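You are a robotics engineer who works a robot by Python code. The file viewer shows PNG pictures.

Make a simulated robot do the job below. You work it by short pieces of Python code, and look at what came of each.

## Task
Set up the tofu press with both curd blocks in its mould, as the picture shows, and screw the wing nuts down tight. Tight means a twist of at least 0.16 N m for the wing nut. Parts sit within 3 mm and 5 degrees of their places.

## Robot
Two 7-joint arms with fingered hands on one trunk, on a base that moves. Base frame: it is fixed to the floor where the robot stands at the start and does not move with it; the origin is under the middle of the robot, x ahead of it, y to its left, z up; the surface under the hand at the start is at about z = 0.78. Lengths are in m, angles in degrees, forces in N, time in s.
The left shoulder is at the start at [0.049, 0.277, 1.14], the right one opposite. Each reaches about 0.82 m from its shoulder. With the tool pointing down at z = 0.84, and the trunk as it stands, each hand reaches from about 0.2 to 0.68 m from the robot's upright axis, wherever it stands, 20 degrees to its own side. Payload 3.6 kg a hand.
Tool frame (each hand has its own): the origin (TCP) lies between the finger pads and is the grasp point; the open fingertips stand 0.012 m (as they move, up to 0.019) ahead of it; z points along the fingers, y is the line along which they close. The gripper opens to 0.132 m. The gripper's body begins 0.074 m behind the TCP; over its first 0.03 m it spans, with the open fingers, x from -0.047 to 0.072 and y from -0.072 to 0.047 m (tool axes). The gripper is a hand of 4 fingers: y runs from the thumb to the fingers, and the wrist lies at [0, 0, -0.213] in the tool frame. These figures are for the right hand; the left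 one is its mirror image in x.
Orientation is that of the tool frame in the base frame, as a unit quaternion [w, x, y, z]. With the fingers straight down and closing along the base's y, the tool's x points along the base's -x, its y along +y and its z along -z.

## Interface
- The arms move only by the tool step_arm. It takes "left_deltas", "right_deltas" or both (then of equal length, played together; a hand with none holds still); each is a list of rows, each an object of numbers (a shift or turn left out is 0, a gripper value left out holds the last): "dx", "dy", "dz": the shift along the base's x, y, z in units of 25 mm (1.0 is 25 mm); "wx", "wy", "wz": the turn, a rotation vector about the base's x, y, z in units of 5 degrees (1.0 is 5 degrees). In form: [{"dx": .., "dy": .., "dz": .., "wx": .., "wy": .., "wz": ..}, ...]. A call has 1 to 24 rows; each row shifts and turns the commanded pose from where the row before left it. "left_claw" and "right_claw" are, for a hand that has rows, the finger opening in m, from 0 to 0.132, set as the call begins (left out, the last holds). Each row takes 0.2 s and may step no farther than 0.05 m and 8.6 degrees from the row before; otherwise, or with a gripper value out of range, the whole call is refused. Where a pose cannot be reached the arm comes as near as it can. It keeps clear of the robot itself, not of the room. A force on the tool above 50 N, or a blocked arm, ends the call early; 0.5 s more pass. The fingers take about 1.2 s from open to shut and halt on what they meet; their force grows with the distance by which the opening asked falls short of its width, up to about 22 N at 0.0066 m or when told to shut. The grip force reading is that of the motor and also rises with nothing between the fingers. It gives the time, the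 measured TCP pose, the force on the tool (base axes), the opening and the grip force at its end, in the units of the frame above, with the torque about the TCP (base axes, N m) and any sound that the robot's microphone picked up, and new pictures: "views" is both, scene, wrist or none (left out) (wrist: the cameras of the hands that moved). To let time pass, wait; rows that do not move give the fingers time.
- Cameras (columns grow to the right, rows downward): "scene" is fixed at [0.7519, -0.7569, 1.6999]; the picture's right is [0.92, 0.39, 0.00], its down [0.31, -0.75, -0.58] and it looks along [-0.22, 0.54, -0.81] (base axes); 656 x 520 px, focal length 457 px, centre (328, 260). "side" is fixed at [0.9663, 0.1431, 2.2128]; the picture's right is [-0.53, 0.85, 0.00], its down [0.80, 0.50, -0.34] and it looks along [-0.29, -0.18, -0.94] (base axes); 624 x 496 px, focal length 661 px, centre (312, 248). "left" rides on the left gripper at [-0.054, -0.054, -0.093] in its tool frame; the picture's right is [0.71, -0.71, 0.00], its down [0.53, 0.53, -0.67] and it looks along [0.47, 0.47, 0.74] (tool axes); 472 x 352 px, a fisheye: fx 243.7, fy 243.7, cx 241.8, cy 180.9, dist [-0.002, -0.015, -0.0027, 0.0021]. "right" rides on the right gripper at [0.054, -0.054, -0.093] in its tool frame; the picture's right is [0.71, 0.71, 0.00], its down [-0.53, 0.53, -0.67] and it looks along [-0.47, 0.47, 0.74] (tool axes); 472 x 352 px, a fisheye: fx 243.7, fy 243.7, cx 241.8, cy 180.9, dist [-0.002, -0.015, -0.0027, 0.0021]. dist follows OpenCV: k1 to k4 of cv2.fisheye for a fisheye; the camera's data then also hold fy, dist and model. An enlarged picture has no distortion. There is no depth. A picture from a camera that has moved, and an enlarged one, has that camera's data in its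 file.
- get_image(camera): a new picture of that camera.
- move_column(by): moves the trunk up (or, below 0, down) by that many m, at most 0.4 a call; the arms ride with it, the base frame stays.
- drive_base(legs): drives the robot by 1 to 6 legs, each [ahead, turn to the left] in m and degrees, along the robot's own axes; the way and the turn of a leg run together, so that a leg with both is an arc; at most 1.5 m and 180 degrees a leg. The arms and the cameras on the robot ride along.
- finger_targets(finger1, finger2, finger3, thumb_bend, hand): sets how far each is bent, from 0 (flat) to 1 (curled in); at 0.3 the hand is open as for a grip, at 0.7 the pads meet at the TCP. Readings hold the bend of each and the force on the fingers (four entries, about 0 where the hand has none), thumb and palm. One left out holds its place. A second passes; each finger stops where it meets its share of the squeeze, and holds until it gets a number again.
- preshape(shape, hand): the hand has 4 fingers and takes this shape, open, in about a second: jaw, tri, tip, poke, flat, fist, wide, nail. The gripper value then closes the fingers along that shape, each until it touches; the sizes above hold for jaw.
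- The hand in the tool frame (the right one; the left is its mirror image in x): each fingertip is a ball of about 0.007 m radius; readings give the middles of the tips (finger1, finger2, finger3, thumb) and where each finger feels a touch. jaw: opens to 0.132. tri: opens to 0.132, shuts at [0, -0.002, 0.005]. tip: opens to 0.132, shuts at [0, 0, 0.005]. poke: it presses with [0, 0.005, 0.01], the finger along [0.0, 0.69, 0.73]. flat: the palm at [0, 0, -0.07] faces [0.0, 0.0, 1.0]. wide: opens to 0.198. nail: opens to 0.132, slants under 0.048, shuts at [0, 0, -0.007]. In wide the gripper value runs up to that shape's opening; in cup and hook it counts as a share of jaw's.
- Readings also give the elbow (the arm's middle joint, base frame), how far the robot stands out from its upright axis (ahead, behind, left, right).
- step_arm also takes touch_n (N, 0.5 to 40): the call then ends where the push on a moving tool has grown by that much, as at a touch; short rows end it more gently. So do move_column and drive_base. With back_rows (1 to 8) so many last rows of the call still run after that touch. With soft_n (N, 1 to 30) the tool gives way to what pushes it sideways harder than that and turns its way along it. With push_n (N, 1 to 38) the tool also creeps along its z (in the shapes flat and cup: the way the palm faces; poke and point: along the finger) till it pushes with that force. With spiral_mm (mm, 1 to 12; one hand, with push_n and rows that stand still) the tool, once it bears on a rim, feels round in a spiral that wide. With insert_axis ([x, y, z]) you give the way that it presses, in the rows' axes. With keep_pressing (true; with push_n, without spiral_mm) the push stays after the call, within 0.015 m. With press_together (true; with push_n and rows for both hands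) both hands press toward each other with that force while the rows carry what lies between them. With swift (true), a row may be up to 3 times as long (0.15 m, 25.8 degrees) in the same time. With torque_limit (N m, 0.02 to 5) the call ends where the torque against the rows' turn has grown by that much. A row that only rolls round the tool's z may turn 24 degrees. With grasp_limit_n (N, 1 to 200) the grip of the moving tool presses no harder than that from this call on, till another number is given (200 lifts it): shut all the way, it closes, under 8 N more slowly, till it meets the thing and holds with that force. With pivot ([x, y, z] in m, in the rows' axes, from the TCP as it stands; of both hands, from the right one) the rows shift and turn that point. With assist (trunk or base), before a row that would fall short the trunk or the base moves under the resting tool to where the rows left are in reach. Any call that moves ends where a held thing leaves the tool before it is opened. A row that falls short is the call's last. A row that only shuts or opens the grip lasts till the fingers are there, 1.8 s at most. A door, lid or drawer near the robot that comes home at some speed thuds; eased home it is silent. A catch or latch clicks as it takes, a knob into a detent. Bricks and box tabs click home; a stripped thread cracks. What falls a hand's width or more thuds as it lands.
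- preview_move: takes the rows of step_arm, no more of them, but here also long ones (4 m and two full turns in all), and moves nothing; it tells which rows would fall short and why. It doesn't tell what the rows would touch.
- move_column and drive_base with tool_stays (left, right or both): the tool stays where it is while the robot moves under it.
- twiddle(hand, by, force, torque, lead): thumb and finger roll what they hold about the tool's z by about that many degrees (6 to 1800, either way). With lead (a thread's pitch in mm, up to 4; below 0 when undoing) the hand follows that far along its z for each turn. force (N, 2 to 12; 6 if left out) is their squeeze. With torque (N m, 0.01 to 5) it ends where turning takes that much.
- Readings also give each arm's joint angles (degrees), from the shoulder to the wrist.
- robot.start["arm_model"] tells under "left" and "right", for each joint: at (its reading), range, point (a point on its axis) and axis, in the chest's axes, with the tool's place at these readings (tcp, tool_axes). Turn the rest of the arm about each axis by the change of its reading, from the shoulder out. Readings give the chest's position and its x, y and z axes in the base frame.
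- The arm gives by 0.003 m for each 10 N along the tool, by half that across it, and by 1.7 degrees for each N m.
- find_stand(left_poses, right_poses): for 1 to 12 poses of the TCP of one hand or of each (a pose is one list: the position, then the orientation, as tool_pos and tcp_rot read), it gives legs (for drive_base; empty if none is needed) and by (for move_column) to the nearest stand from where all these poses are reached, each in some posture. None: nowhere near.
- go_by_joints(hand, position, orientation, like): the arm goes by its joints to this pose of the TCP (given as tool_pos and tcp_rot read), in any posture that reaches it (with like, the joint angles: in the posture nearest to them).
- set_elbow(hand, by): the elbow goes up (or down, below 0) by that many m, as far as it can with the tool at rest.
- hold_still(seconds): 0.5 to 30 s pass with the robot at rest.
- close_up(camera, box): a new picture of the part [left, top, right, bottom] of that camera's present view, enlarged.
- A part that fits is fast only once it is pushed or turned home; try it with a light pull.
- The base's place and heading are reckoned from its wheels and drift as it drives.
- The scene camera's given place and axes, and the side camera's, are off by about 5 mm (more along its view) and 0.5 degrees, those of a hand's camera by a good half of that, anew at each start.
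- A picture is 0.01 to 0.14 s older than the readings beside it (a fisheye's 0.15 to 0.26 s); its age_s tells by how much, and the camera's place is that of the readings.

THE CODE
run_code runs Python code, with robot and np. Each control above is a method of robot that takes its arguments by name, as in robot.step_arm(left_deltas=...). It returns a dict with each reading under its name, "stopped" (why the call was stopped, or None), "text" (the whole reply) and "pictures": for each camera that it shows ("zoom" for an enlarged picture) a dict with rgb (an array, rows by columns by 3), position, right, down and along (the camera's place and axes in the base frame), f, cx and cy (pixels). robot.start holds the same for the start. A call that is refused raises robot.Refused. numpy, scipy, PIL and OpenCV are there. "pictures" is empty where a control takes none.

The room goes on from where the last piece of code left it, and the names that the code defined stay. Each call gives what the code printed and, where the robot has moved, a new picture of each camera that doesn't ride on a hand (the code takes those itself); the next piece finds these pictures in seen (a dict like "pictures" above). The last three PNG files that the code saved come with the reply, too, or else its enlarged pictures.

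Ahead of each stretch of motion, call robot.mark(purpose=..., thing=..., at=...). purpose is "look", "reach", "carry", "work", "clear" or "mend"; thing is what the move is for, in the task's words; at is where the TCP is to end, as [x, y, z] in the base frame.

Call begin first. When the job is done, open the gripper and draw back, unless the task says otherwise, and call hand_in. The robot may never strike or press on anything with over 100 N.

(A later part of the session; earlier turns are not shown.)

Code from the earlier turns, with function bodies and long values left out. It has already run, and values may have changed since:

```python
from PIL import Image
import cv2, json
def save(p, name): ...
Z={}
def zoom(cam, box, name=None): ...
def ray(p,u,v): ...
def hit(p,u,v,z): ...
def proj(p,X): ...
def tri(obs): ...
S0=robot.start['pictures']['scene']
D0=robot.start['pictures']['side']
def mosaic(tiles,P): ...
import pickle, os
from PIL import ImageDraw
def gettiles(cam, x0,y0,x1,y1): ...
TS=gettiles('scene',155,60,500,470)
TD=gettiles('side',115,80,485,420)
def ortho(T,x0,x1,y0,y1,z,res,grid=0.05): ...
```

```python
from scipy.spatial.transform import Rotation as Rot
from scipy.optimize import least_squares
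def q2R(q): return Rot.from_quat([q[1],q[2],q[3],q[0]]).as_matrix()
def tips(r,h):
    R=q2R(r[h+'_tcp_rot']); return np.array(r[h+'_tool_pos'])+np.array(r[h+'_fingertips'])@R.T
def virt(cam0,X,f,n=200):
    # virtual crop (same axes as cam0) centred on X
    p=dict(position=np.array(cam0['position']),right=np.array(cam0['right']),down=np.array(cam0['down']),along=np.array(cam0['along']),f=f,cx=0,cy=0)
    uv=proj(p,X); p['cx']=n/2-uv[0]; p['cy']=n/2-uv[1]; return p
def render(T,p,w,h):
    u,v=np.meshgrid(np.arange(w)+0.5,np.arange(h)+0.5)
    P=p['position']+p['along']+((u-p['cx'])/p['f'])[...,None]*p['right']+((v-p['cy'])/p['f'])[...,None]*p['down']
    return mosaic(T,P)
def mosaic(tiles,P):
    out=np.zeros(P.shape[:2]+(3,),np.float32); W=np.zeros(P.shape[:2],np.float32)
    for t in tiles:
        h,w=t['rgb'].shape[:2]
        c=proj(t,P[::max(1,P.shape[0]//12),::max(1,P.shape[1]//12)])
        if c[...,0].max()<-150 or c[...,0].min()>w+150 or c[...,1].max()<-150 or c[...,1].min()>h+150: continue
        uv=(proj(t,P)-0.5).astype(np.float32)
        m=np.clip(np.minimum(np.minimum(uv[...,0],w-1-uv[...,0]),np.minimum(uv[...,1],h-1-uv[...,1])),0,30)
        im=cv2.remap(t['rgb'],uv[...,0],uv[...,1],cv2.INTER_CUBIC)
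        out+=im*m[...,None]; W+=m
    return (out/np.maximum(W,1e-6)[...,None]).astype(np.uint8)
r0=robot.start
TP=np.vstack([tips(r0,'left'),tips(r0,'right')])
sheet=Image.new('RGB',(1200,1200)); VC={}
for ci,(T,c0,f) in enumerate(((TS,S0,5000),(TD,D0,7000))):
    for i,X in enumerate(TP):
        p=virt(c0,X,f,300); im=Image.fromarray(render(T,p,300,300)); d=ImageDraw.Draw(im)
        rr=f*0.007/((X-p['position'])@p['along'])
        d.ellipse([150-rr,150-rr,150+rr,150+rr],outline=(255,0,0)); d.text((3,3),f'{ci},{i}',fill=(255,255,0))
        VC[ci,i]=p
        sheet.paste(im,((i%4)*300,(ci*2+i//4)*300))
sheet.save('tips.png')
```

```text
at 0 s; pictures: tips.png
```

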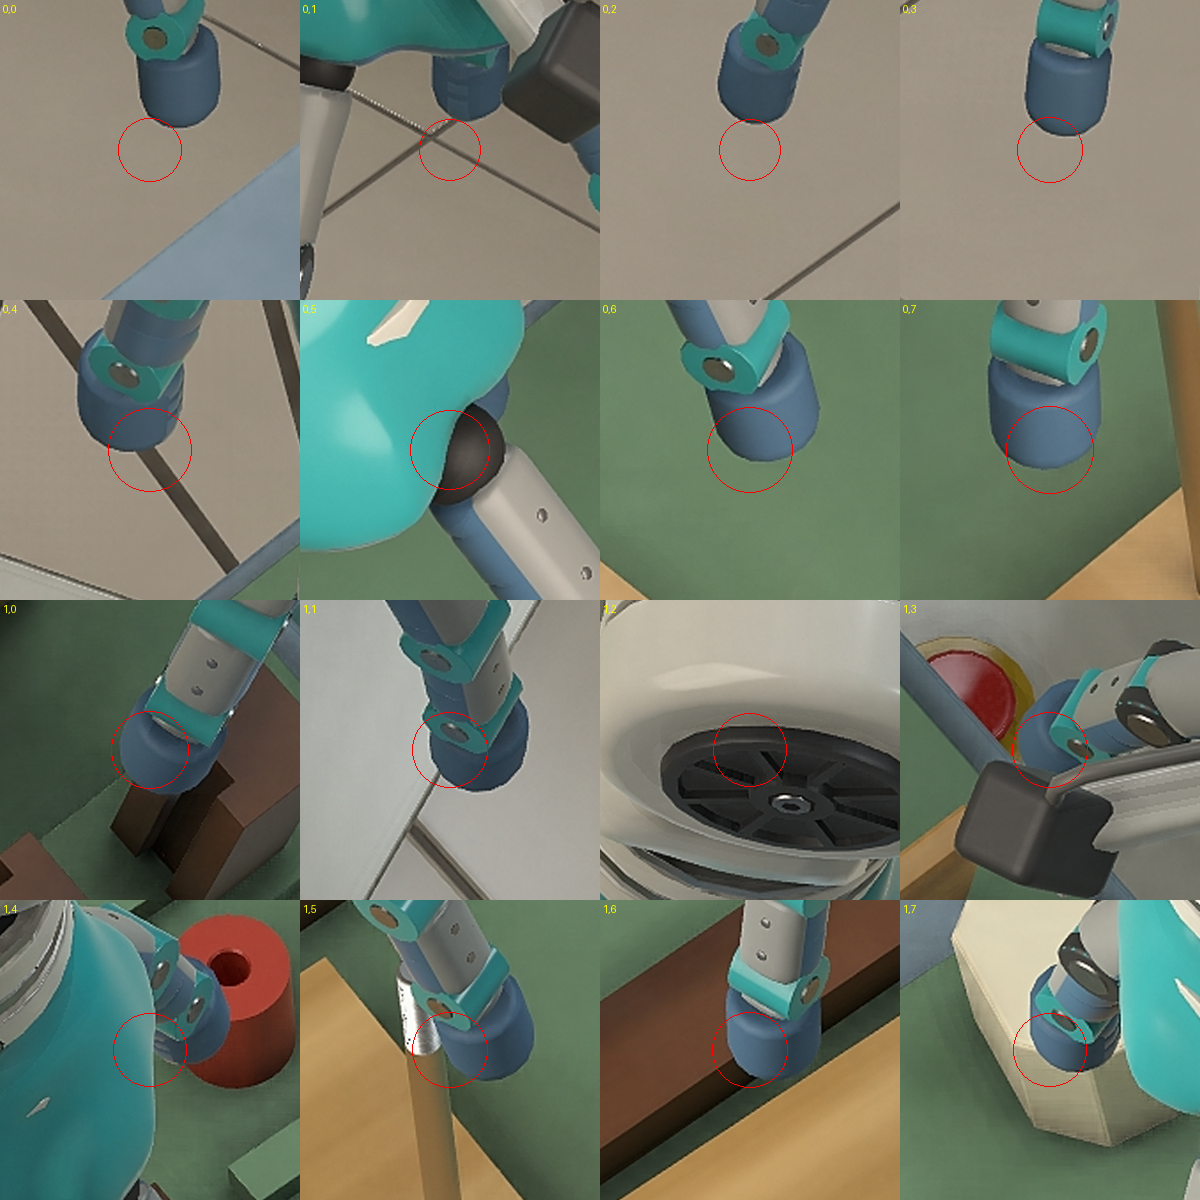

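```python
def cal(p,d):
    R=Rot.from_rotvec(d[3:6]).as_matrix(); q=dict(p)
    q['position']=np.array(p['position'])+d[:3]
    a=np.array(p['along']); a=a/np.linalg.norm(a); r=np.array(p['right']); r=r-a*(r@a); r/=np.linalg.norm(r); dn=np.cross(a,r)
    q['right']=R@r; q['down']=R@dn; q['along']=R@a
    return q
tipobs={(0,0):(179.5,87),(0,1):(470,82),(0,2):(758.5,84),(0,3):(1066.5,94),(0,4):(130,398),(0,6):(763.5,406),(0,7):(1045,412),
(1,0):(171,745),(1,1):(479,742),(1,3):(1068,728),(1,4):(181,1015),(1,5):(487,1033),(1,6):(773.5,1032),(1,7):(1076,1025)}
pairs={'bNL':('base',251,71,558,212),'bNR':('base',83,211,415,37),'bFR':('base',401,499,50,279),'bFL':('base',567,324,190,470),
'hNL':('base',296,158,435,241),'hNR':('base',193,248,349,131),'hFL':('base',446,281,259,361),'hFR':('base',344,382,174,247),'rodF':('base',477,279,104,267),
'washL':('lid',565,204,312,446),'spL':('lid',394,63,444,334),'nutL':('lid',507,143,369,413),'lp1':('lid',461,205,292,338),'lp2':('lid',360,272,246,246),'sl1a':('lid',319,397,172,206),'sl1b':('lid',202,443,151,120),
'washR':('right',323,250,307,249),'sl0a':('right',355,318,221,268),'sl0b':('right',451,320,196,356),'barF':('right',513,287,212,415),'nutR':('right',454,442,77,344),'spR':('right',196,66,533,123),
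'sl2':('rack',339,300,294,263)}
cen=[np.array(r0['left_tool_pos']),np.array(r0['right_tool_pos'])]
def res(x,ret=False):
    out=[]; ds=[x[:6],x[6:12]]; pts={}
    for (ci,i),(u,v) in tipobs.items():
        X=TP[i].copy(); rad=X-cen[i//4]; rad[2]=0; rad/=np.linalg.norm(rad)
        X=X+x[12]*rad+np.array([0,0,x[13]])
        out+=list((proj(cal(VC[ci,i],ds[ci]),X)-[u%300,v%300])/4)
    for k,(n,a,b,c,d) in pairs.items():
        X,e=tri2([(cal(Z['s_'+n+'.png'],ds[0]),a+.5,b+.5),(cal(Z['d_'+n+'.png'],ds[1]),c+.5,d+.5)])
        out+=list(e.ravel()/1.0); pts[k]=X
    hz=np.array([pts[k][2] for k in ('bNL','bNR','bFR','bFL','hNL','hNR','hFL','hFR')]); out+=list((hz-hz.mean())/0.0006)
    out+=[(pts['washL'][2]-pts['washR'][2])/0.0005,(pts['spL'][2]-pts['spR'][2])/0.0005,(pts['nutL'][2]-pts['nutR'][2])/0.0005]
    sz=np.array([pts[k][2] for k in ('sl1a','sl1b','sl0a','sl0b','sl2')]); out+=list((sz-sz.mean())/0.0005)
    for d in ds: out+=list(d[:3]/0.006)+list(d[3:]/0.007)
    out+=[x[12]/0.003,(x[13]-0.002)/0.001]
    return (np.array(out),pts) if ret else np.array(out)
def tri2(obs):
    A=np.zeros((3,3)); b=np.zeros(3)
    for p,u,v in obs:
        o,d=ray(p,u,v); M=np.eye(3)-np.outer(d,d); A+=M; b+=M@o
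    X=np.linalg.solve(A,b)
    return X,np.array([proj(p,X)-[u,v] for p,u,v in obs])
sol=least_squares(res,np.zeros(14),x_scale=0.005)
np.set_printoptions(precision=4,suppress=True,linewidth=160)
print(sol.x); o,pts=res(sol.x,True); print(np.round(o,1))
for k,v in pts.items(): print(k,v)
CAL={'scene':sol.x[:6].copy(),'side':sol.x[6:12].copy()}
```

```text
[-0.0007  0.0073 -0.0086 -0.0087 -0.0005  0.0029 -0.0012  0.0028  0.0021 -0.0015 -0.004   0.0073  0.0015  0.0022]
[-0.6  0.3  0.1 -0.7 -0.6 -0.3 -1.3 -0.4  1.9 -0.2  0.4  0.3 -0.6  0.6 -0.8 -0.6  0.5  0.4  0.   0.8  1.2  1.5 -0.5 -0.4  0.  -0.3 -0.3 -1.1 -0.1 -0.1 -0.1
  0.1  0.1  0.1  0.1 -0.1 -0.1 -0.  -0.1  0.1 -0.6 -0.4 -0.5  0.5  0.   0.   0.  -0.  -0.  -0.  -0.   0.  -0.1 -0.1 -0.1  0.1 -0.3 -0.2 -0.2  0.3  0.2  0.1
  0.1 -0.1  0.   0.   0.  -0.   0.1  0.1  0.1 -0.1  0.   0.   0.  -0.   0.9  0.5  0.5 -0.6  0.8  0.5  0.5 -0.5 -0.3 -0.2 -0.2  0.2  0.2  0.1  0.1 -0.1  0.3
  0.2  0.2 -0.4 -0.2 -0.1 -0.2  0.2  0.   0.   0.  -0.  -0.3 -0.2 -0.2  0.3 -0.6 -0.4 -0.5  0.5  0.4  0.2  0.2 -0.4 -0.1 -0.1 -0.1  0.1  0.2 -1.5 -1.4 -5.5
  2.2  2.   2.   2.1 -1.2  2.7 -0.6 -0.5  1.4  0.2 -0.6 -0.4 -0.1  1.2 -1.4 -1.2 -0.1  0.4 -0.2  0.5  0.3 -0.2 -0.6  1.   0.5  0.2]
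bNL [ 0.4609 -0.1979  0.8161]
bNR [ 0.4037 -0.3476  0.8151]
bFR [ 0.6744 -0.4501  0.8151]
bFL [ 0.7314 -0.2996  0.8127]
hNL [ 0.5208 -0.254   0.8173]
hNR [ 0.4855 -0.3453  0.8172]
hFL [ 0.6493 -0.3031  0.8172]
hFR [ 0.6144 -0.3946  0.8173]
rodF [ 0.6812 -0.3673  0.9579]
washL [0.8235 0.0213 0.7919]
spL [0.7074 0.0618 0.8193]
nutL [0.7824 0.0445 0.801 ]
lp1 [ 0.769  -0.0295  0.8244]
lp2 [ 0.73   -0.0949  0.8248]
sl1a [ 0.7306 -0.1632  0.8008]
sl1b [ 0.6829 -0.2145  0.8017]
washR [ 0.4574 -0.4823  0.7925]
sl0a [ 0.5059 -0.5214  0.8011]
sl0b [ 0.5708 -0.4957  0.8007]
barF [ 0.6029 -0.4574  0.8058]
nutR [ 0.6084 -0.5717  0.8013]
spR [ 0.2968 -0.3923  0.818 ]
sl2 [0.5799 0.0488 0.8008]
at 0 s; pictures: none, as the robot has not moved
```

```python
def calT(T,cam): return [cal(t,CAL[cam]) for t in T]
def frame(x,y,deg):
    a=np.radians(deg); return np.array([x,y,0.]),np.array([np.cos(a),np.sin(a),0]),np.array([-np.sin(a),np.cos(a),0])
def orthoF(T,F,u0,u1,v0,v1,z,res,grid=0.01,lab=True,gain=1.0):
    O,eu,ev=F
    us=np.arange(u0+res/2,u1,res); vs=np.arange(v1-res/2,v0,-res)
    P=O+us[None,:,None]*eu+vs[:,None,None]*ev+np.array([0,0,z])
    a=mosaic(T,P)
    if gain!=1: a=(255*(a/255.)**(1/gain)).astype(np.uint8)
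    im=Image.fromarray(a).convert('RGBA'); ov=Image.new('RGBA',im.size); d=ImageDraw.Draw(ov)
    if grid:
        for x in np.arange(np.ceil(u0/grid-1e-6)*grid,u1,grid):
            d.line([((x-u0)/res,0),((x-u0)/res,im.height)],fill=(255,255,255,70)); d.text(((x-u0)/res+2,2),'%d'%round(x*1000),fill=(255,255,0,255))
        for y in np.arange(np.ceil(v0/grid-1e-6)*grid,v1,grid):
            d.line([(0,(v1-y)/res),(im.width,(v1-y)/res)],fill=(255,255,255,70)); d.text((2,(v1-y)/res),'%d'%round(y*1000),fill=(255,255,0,255))
    return Image.alpha_composite(im,ov).convert('RGB')
def vstack(ims):
    W=max(i.width for i in ims); o=Image.new('RGB',(W,sum(i.height for i in ims))); y=0
    for i in ims: o.paste(i,(0,y)); y+=i.height
    return o
def hstack(ims):
    Hh=max(i.height for i in ims); o=Image.new('RGB',(sum(i.width for i in ims),Hh)); x=0
    for i in ims: o.paste(i,(x,0)); x+=i.width
    return o
c=np.mean([pts[k] for k in ('hNL','hNR','hFL','hFR')],0); print(c)
FB=frame(c[0],c[1],-20.9)
cS,cD=calT(TS,'scene'),calT(TD,'side')
orthoF(cS,FB,-0.16,0.16,-0.09,0.09,0.817,0.00022).save('b_s.png')
orthoF(cD,FB,-0.16,0.16,-0.09,0.09,0.817,0.00022).save('b_d.png')
```

```text
[ 0.5675 -0.3243  0.8172]
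at 0 s; pictures: b_s.png, b_d.png
```

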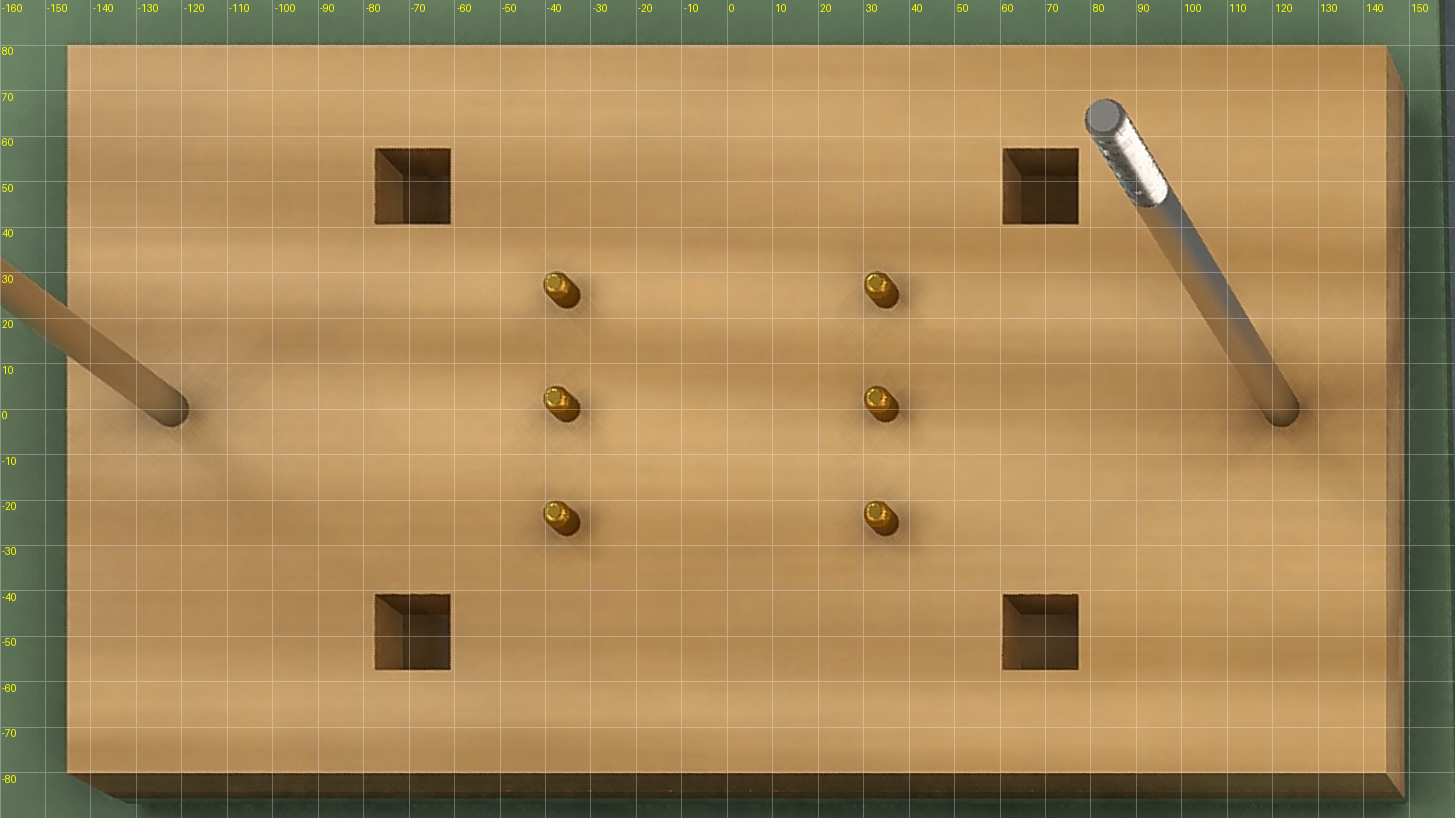

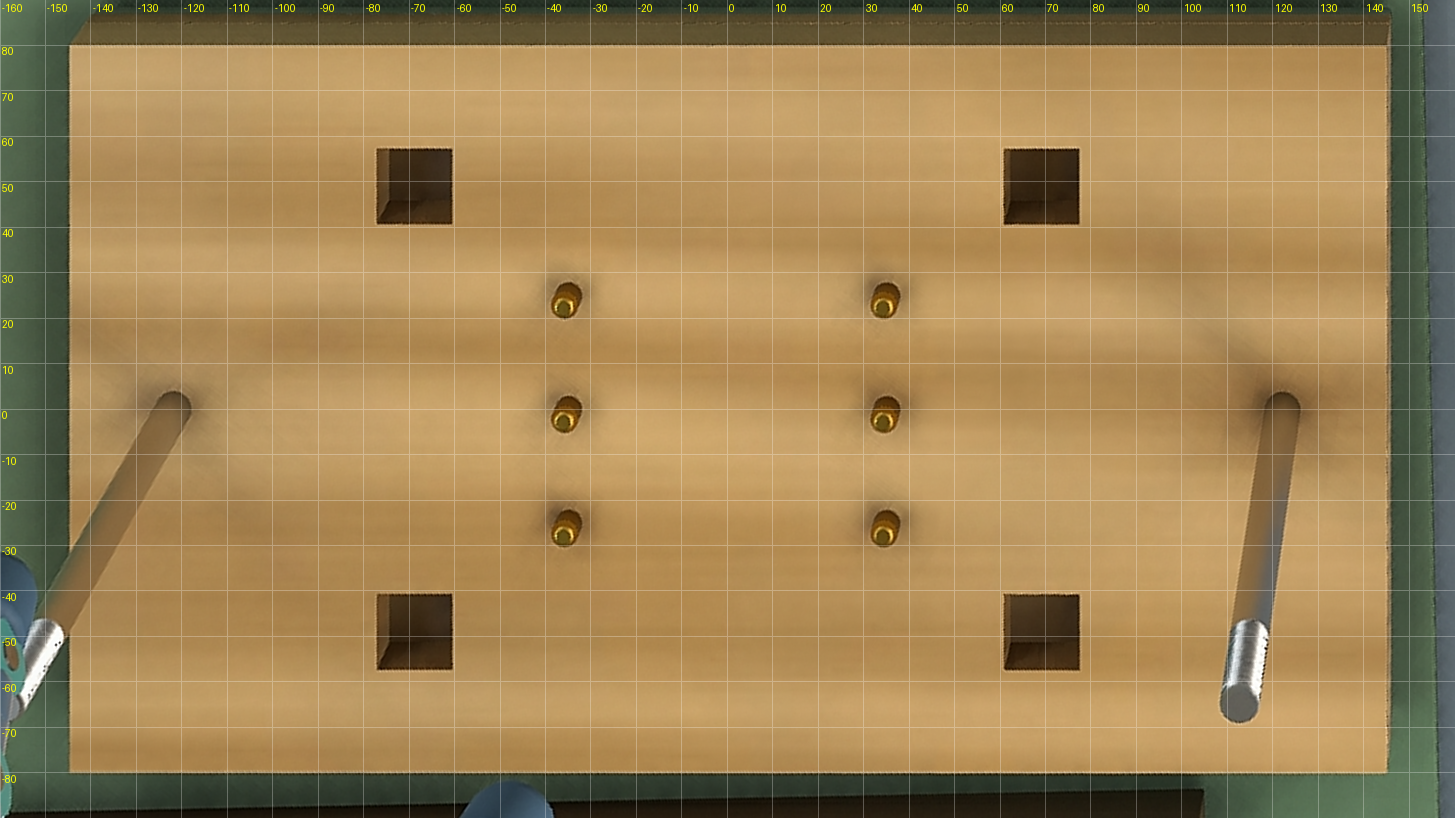

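```python
def T2(n,a,b,c,d):
    X,e=tri2([(cal(Z['s_'+n+'.png'],CAL['scene']),a+.5,b+.5),(cal(Z['d_'+n+'.png'],CAL['side']),c+.5,d+.5)])
    return X,np.round(np.abs(e).max(),1)
def toB(X,F=None):
    O,eu,ev=F or FB; X=np.asarray(X); return np.array([(X-O)@eu,(X-O)@ev,X[2]])
def frB(u,v,z,F=None):
    O,eu,ev=F or FB; return O+u*eu+v*ev+np.array([0,0,z])
for a in [(431,421,85,252),(438,411,92,263),(485,368,131,311),(261,305,225,147),(531,245,222,367),(484,230,261,336)]:
    X,e=T2('rack',*a); print(X,e,toB(X))
def vview(T,cam0,X,f,w,h,gain=1):
    p=virt(cam0,X,f,0); p['cx']+=w/2; p['cy']+=h/2
    a=render(T,p,w,h)
    if gain!=1: a=(255*(a/255.)**(1/gain)).astype(np.uint8)
    p['rgb']=a; return p
cS0,cD0=cal(S0,CAL['scene']),cal(D0,CAL['side'])
Xc=np.array([0.56,0.06,0.83])
Z['vs']=vview(cS,cS0,Xc,5200,1300,1000,1.4); Z['vd']=vview(cD,cD0,Xc,6500,1300,1100,1.4)
save(Z['vs'],'vs.png'); save(Z['vd'],'vd.png')
```

```text
[ 0.6566 -0.0573  0.8541] 2.3 [-0.012   0.2812  0.8541]
[ 0.659 -0.05   0.854] 0.4 [-0.0123  0.2888  0.854 ]
[ 0.6723 -0.0146  0.8549] 1.3 [-0.0126  0.3266  0.8549]
[ 0.5546 -0.0199  0.8565] 0.1 [-0.1206  0.2797  0.8565]
[0.6754 0.0507 0.8802] 2.9 [-0.0329  0.3888  0.8802]
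[0.6476 0.0598 0.8725] 0.1 [-0.0622  0.3873  0.8725]
at 0 s; pictures: vs.png, vd.png
```

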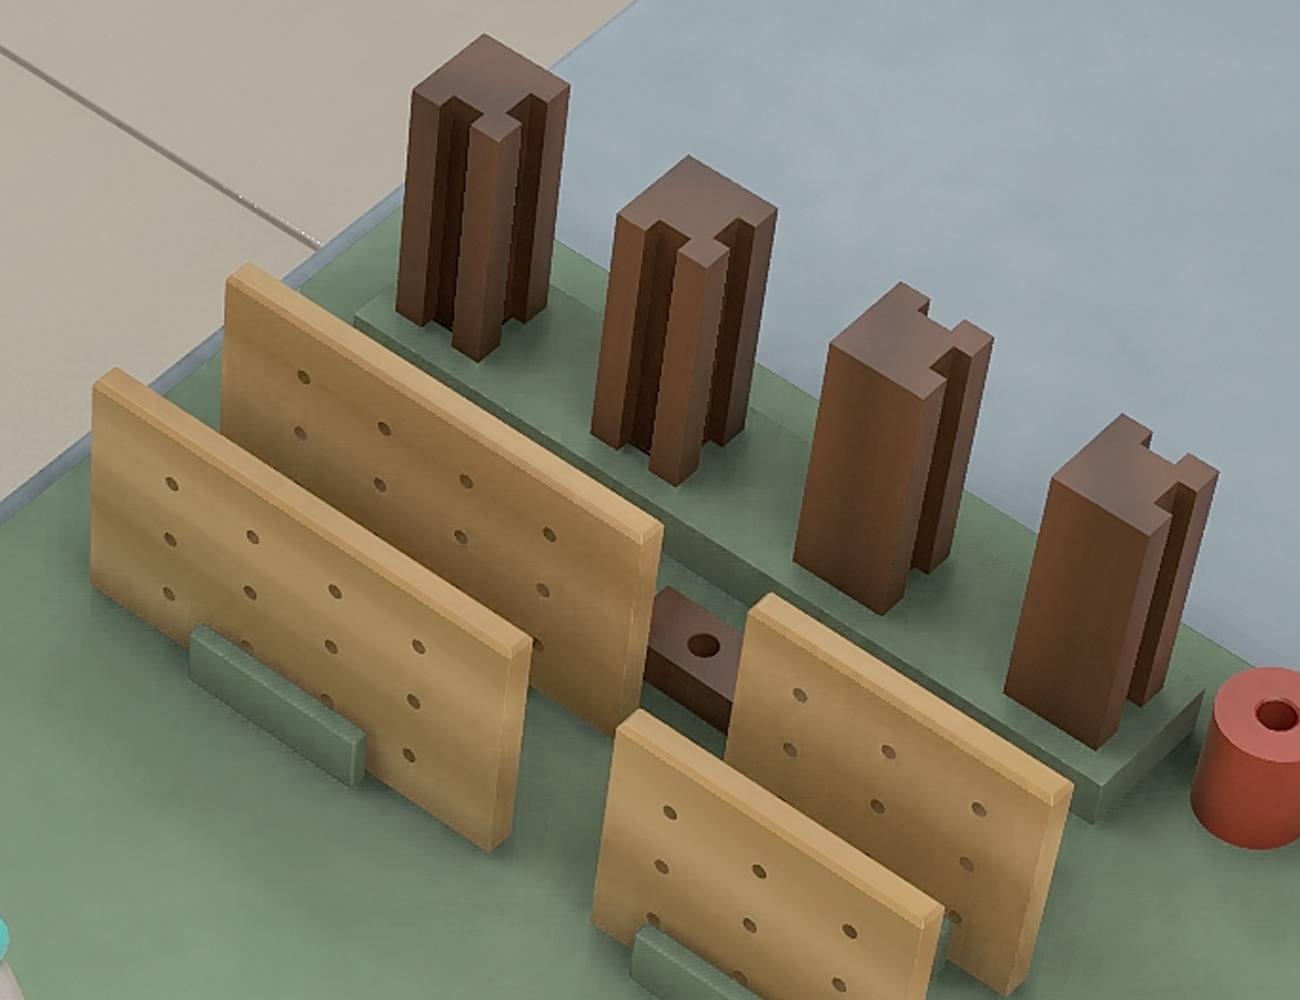

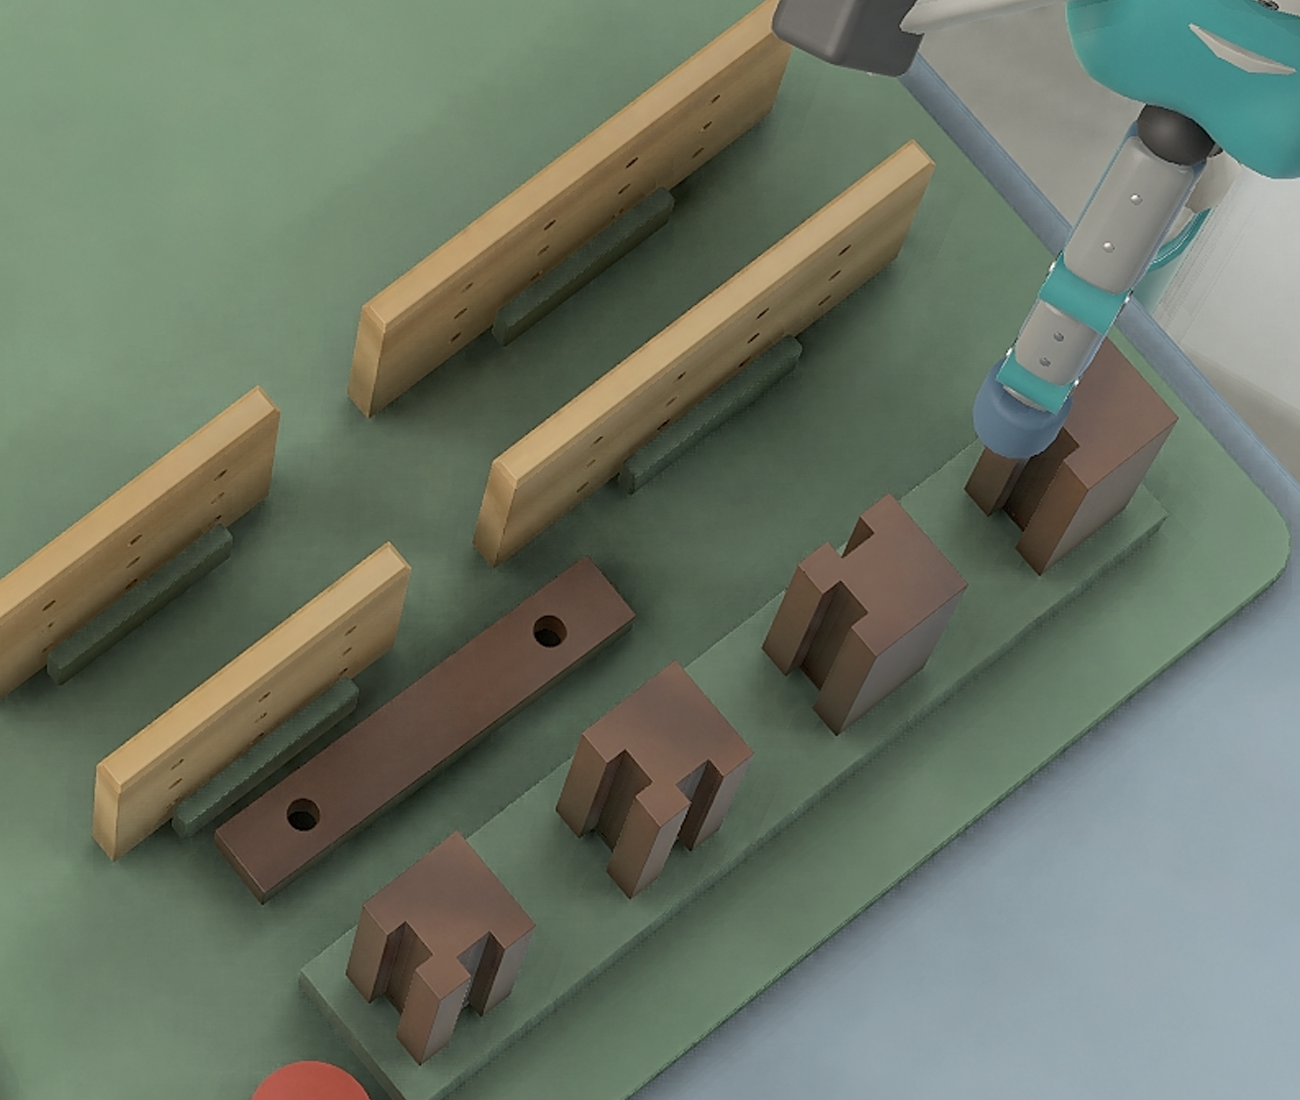

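```python
def TV(a,b,c,d,A='vs',B='vd'):
    X,e=tri2([(Z[A],a,b),(Z[B],c,d)]); return X,np.round(np.abs(e).max(),1)
L={'p4 -u-v':(1052,478,456,831),'p4 +u-v':(1150,536,364,903),'p4 +u+v':(1220,470,441,1000),'p4 -u+v':(1121,413,536,927),
'p3 -u-v':(829,343,676,661),'p3 +u-v':(923,400,583,734),'p3 ++':(994,336,661,825),'p3 -+':(902,281,755,754),
'p2 --':(616,214,890,493),'p2 +-':(709,268,799,565),'p2 ++':(778,208,877,657),'p2 -+':(688,154,968,585),
'p1 ++':(571,84,1089,489),'p1 -+':(484,33,1178,418),
'p4 bot +-':(1098,750,346,974),'rack +-':(1100,785,300,973),
'w1 top+-':(511,647,364,305),'w1 top++':(528,634,383,323),'w1 bot+-':(492,853,347,395),'w2 top+-':(643,534,494,459),'w2 top++':(659,520,513,477),'w2 top--':(229,275,914,143),'w2 top-+':(246,262,932,162),
'w3 top--':(620,722,259,388),'w4 top--':(751,607,389,544),'w4 top+-':(1053,793,98,764),'w4 top++':(1070,780,117,782),'slat hole':(703,645,549,631)}
for k,a in L.items():
    X,e=TV(*a); print(k,X,e,toB(X))
```

```text
p4 -u-v [0.6473 0.059  0.8731] 0.1 [-0.0621  0.3865  0.8731]
p4 +u-v [0.6712 0.0506 0.8734] 1.1 [-0.0368  0.3871  0.8734]
p4 +u+v [0.6801 0.0748 0.8736] 0.1 [-0.0372  0.413   0.8736]
p4 -u+v [0.6558 0.0837 0.8729] 0.8 [-0.063   0.4126  0.8729]
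p3 -u-v [0.5906 0.0796 0.8728] 0.4 [-0.1225  0.3856  0.8728]
p3 +u-v [0.6148 0.071  0.8727] 0.5 [-0.0968  0.3861  0.8727]
p3 ++ [0.6234 0.0949 0.8736] 0.1 [-0.0973  0.4115  0.8736]
p3 -+ [0.5995 0.104  0.8732] 0.3 [-0.1228  0.4115  0.8732]
p2 -- [0.5341 0.0998 0.8729] 0.4 [-0.1825  0.3843  0.8729]
p2 +- [0.5587 0.0913 0.8732] 0.4 [-0.1565  0.385   0.8732]
p2 ++ [0.5671 0.1154 0.8732] 0.6 [-0.1572  0.4106  0.8732]
p2 -+ [0.543  0.124  0.8733] 0.9 [-0.1828  0.41    0.8733]
p1 ++ [0.5108 0.1355 0.8734] 0.4 [-0.217   0.4093  0.8734]
p1 -+ [0.4866 0.144  0.8734] 0.7 [-0.2426  0.4086  0.8734]
p4 bot +- [0.6717 0.0505 0.8042] 0.8 [-0.0364  0.3872  0.8042]
rack +- [0.6757 0.0418 0.8027] 2.6 [-0.0295  0.3806  0.8027]
w1 top+- [ 0.5533 -0.0192  0.8586] 1.5 [-0.1221  0.2799  0.8586]
w1 top++ [ 0.5548 -0.0136  0.858 ] 0.1 [-0.1226  0.2857  0.858 ]
w1 bot+- [ 0.5538 -0.0196  0.791 ] 0.1 [-0.1215  0.2797  0.791 ]
w2 top+- [0.5685 0.0228 0.8587] 0.9 [-0.1229  0.3246  0.8587]
w2 top++ [0.57   0.0284 0.8585] 0.2 [-0.1234  0.3303  0.8585]
w2 top-- [0.4556 0.0641 0.8566] 1.6 [-0.243   0.3229  0.8566]
w2 top-+ [0.4575 0.0696 0.8565] 1.1 [-0.2433  0.3287  0.8565]
w3 top-- [ 0.5814 -0.029   0.8571] 1.3 [-0.0924  0.2808  0.8571]
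w4 top-- [0.5965 0.0132 0.8569] 1.0 [-0.0933  0.3256  0.8569]
w4 top+- [ 0.6718 -0.0141  0.8589] 1.7 [-0.0132  0.327   0.8589]
w4 top++ [ 0.6734 -0.0087  0.8584] 0.7 [-0.0136  0.3326  0.8584]
slat hole [0.5798 0.0486 0.8014] 0.8 [-0.1215  0.3527  0.8014]
at 0 s; pictures: none, as the robot has not moved
```

```python
FM=frame(0.5675,-0.3243,-19.75)
vstack([orthoF(T,FM,-0.26,0.0,0.375,0.425,0.8732,0.0002,gain=1.4) for T in (cS,cD)]).save('p.png')
vstack([orthoF(T,FM,-0.26,0.02,0.265,0.345,0.858,0.0002,gain=1.2) for T in (cS,cD)]).save('w.png')
```

```text
at 0 s; pictures: p.png, w.png
```

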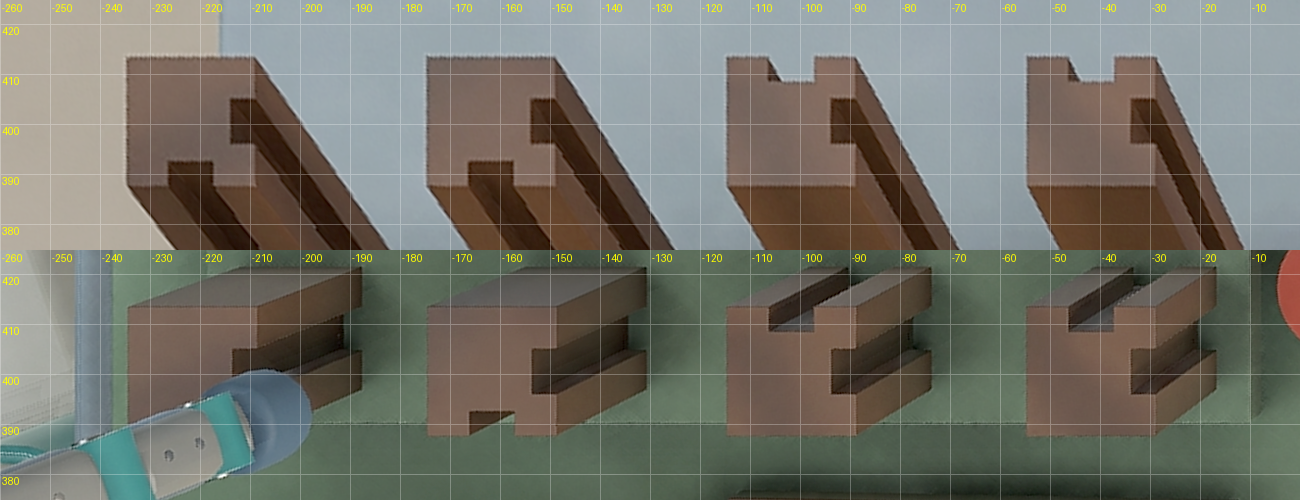

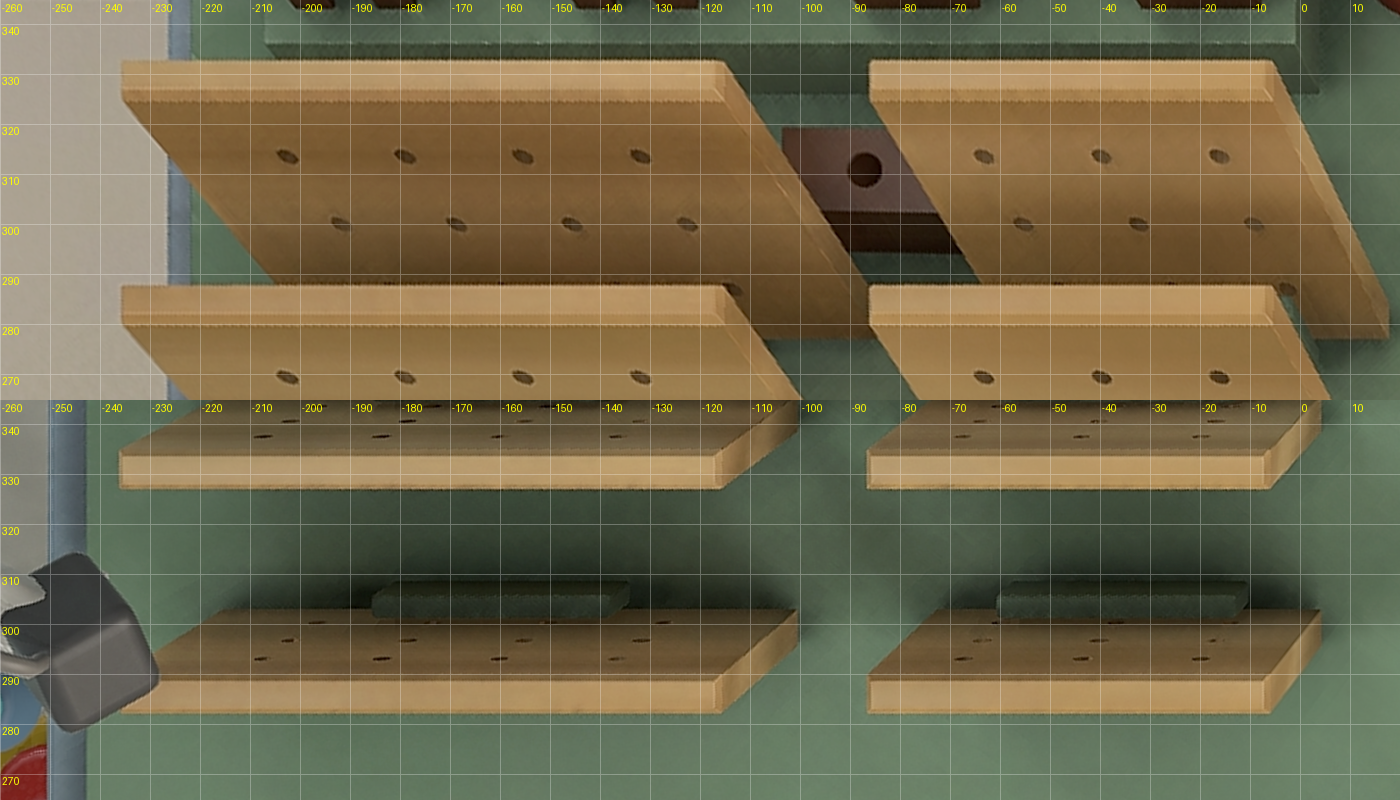

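```python
Xc=np.array([0.71,-0.08,0.80])
Z['vs']=vview(cS,cS0,Xc,4600,1300,1000,1.2); Z['vd']=vview(cD,cD0,Xc,5400,1200,1300,1.2)
save(Z['vs'],'vs.png'); save(Z['vd'],'vd.png')
```

```text
at 0 s; pictures: vs.png, vd.png
```

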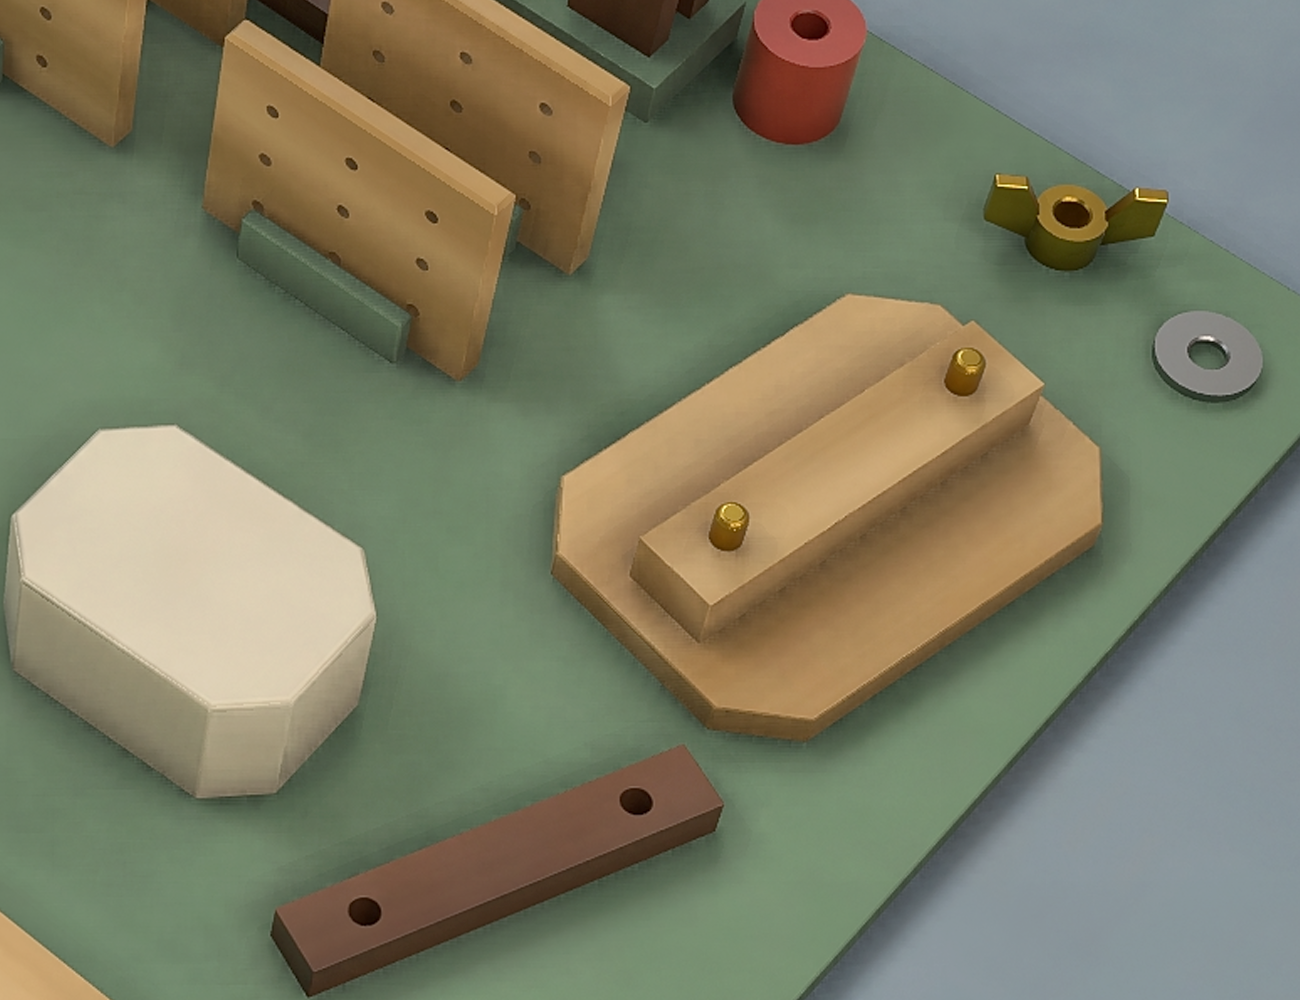

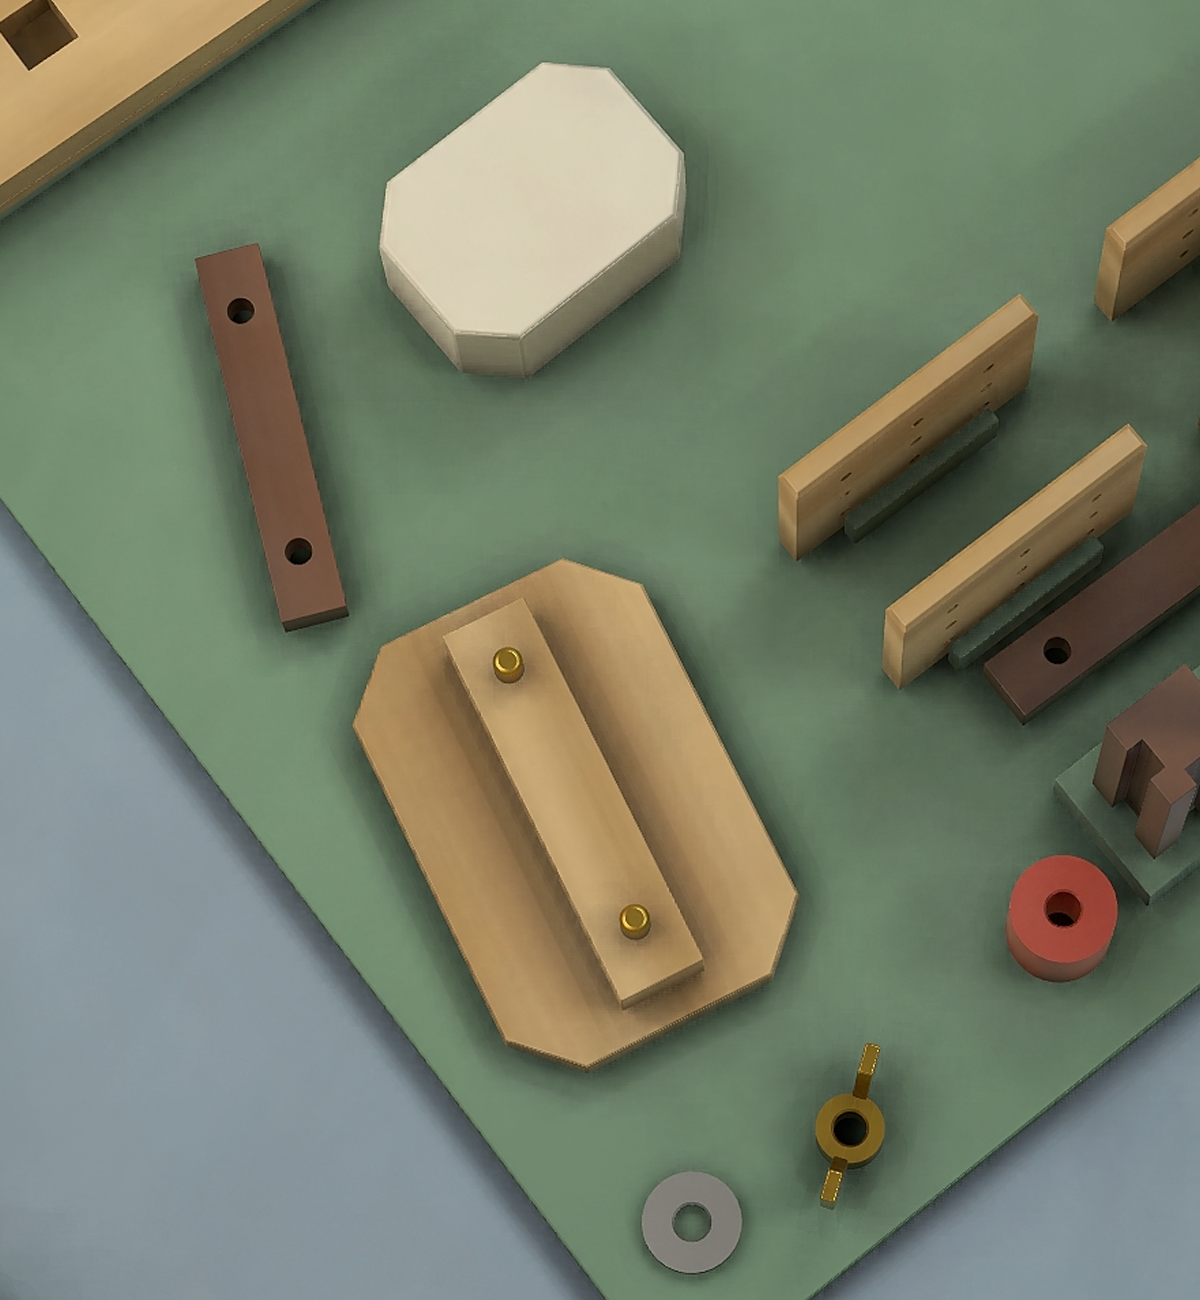

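```python
L={'curd a':(101,431,608,69),'curd b':(176,426,683,153),'curd c':(361,548,521,334),'curd d':(374,613,456,331),'curd e':(290,706,382,248),'curd f':(209,710,388,184),'curd g':(21,578,545,63),
'curd bot':(276,793,385,283),
'slat 1':(275,914,259,243),'slat 2':(314,974,195,258),'slat 3':(724,804,283,621),'slat 4':(684,744,347,605),'slat h1':(365,911,240.5,310.5),'slat h2':(636,801,298.5,551),
'lid h1':(638,537,525,598),'lid h2':(710,603,443,636),'lid h3':(1045,383,621,1000),'lid h4':(974,320,704,960),'pin1':(731,511,508,659),'pin2':(968,356,635,917),
'lid p1':(563,477,641,584),'lid p2':(558,552,563,559),'lid p3':(713,707,381,647),'lid p4':(816,720,353,722),'lid p5':(1102,523,505,1040),'lid p6':(1099,448,586,1066),'lid p7':(939,304,772,973),'lid p8':(849,294,797,892),
'spacer':(810,25,1063,908),'nut':(1072,212,850.5,1128),'wing1':(1011,180,869,1059),'wing2':(1152,194,832,1184),'washer':(1208,352,692,1222)}
PL={}
for k,a in L.items():
    X,e=TV(*a); PL[k]=X; print(k,X,e,toB(X))
Xc=np.array([0.46,-0.47,0.80])
Z['vs']=vview(cS,cS0,Xc,3300,1300,1300,1.2); Z['vd']=vview(cD,cD0,Xc,5000,1400,1000,1.2)
save(Z['vs'],'vs.png'); save(Z['vd'],'vd.png')
```

```text
curd a [ 0.591  -0.1543  0.8613] 13.0 [-0.0387  0.1672  0.8613]
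curd b [ 0.5982 -0.1294  0.8393] 27.3 [-0.0408  0.193   0.8393]
curd c [ 0.6542 -0.1402  0.829 ] 0.6 [0.0153 0.2029 0.829 ]
curd d [ 0.6625 -0.1556  0.8282] 0.3 [0.0285 0.1915 0.8282]
curd e [ 0.653  -0.1857  0.8265] 0.6 [0.0305 0.16   0.8265]
curd f [ 0.637  -0.1942  0.8272] 1.4 [0.0185 0.1463 0.8272]
curd g [ 0.5856 -0.1771  0.8276] 0.5 [-0.0356  0.1439  0.8276]
curd bot [ 0.6536 -0.1874  0.7928] 0.2 [0.0317 0.1586 0.7928]
slat 1 [ 0.6642 -0.2216  0.7993] 1.1 [0.0537 0.1304 0.7993]
slat 2 [ 0.6773 -0.2337  0.8007] 0.8 [0.0703 0.1238 0.8007]
slat 3 [ 0.749  -0.1561  0.8011] 0.7 [0.1096 0.2219 0.8011]
slat 4 [ 0.7362 -0.144   0.8011] 0.7 [0.0933 0.2286 0.8011]
slat h1 [ 0.683  -0.2145  0.8014] 0.2 [0.0687 0.1438 0.8014]
slat h2 [ 0.7306 -0.1632  0.8014] 0.2 [0.0949 0.2086 0.8014]
lid h1 [ 0.7112 -0.1022  0.8145] 0.6 [0.0551 0.2587 0.8145]
lid h2 [ 0.7317 -0.1147  0.8159] 0.6 [0.0787 0.2543 0.8159]
lid h3 [ 0.7876 -0.0226  0.8157] 0.1 [0.0981 0.3603 0.8157]
lid h4 [ 0.7675 -0.0101  0.8152] 0.4 [0.0747 0.3648 0.8152]
pin1 [ 0.7294 -0.095   0.8256] 0.5 [0.0695 0.2719 0.8256]
pin2 [ 0.7688 -0.03    0.8255] 0.6 [0.0831 0.3467 0.8255]
lid p1 [ 0.6888 -0.0807  0.799 ] 0.4 [0.0265 0.2708 0.799 ]
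lid p2 [ 0.6941 -0.1022  0.799 ] 0.1 [0.0391 0.2526 0.799 ]
lid p3 [ 0.74   -0.1302  0.7989] 1.3 [0.092  0.2428 0.7989]
lid p4 [ 0.762  -0.1251  0.8   ] 1.9 [0.1107 0.2554 0.8   ]
lid p5 [ 0.8105 -0.0446  0.7993] 0.1 [0.1272 0.348  0.7993]
lid p6 [ 0.8048 -0.023   0.7991] 0.0 [0.1143 0.3661 0.7991]
lid p7 [0.7586 0.0051 0.7991] 0.5 [0.0611 0.3758 0.7991]
lid p8 [ 0.7373 -0.0008  0.7996] 1.2 [0.0432 0.3628 0.7996]
spacer [0.707  0.062  0.8195] 0.2 [-0.0075  0.4106  0.8195]
nut [0.782  0.044  0.8015] 0.1 [0.069  0.4206 0.8015]
wing1 [0.7656 0.0394 0.8113] 0.4 [0.0553 0.4104 0.8113]
wing2 [0.7982 0.0482 0.8116] 1.1 [0.0826 0.4303 0.8116]
washer [0.8232 0.0214 0.7926] 0.0 [0.1156 0.4141 0.7926]
at 0 s; pictures: vs.png, vd.png
```

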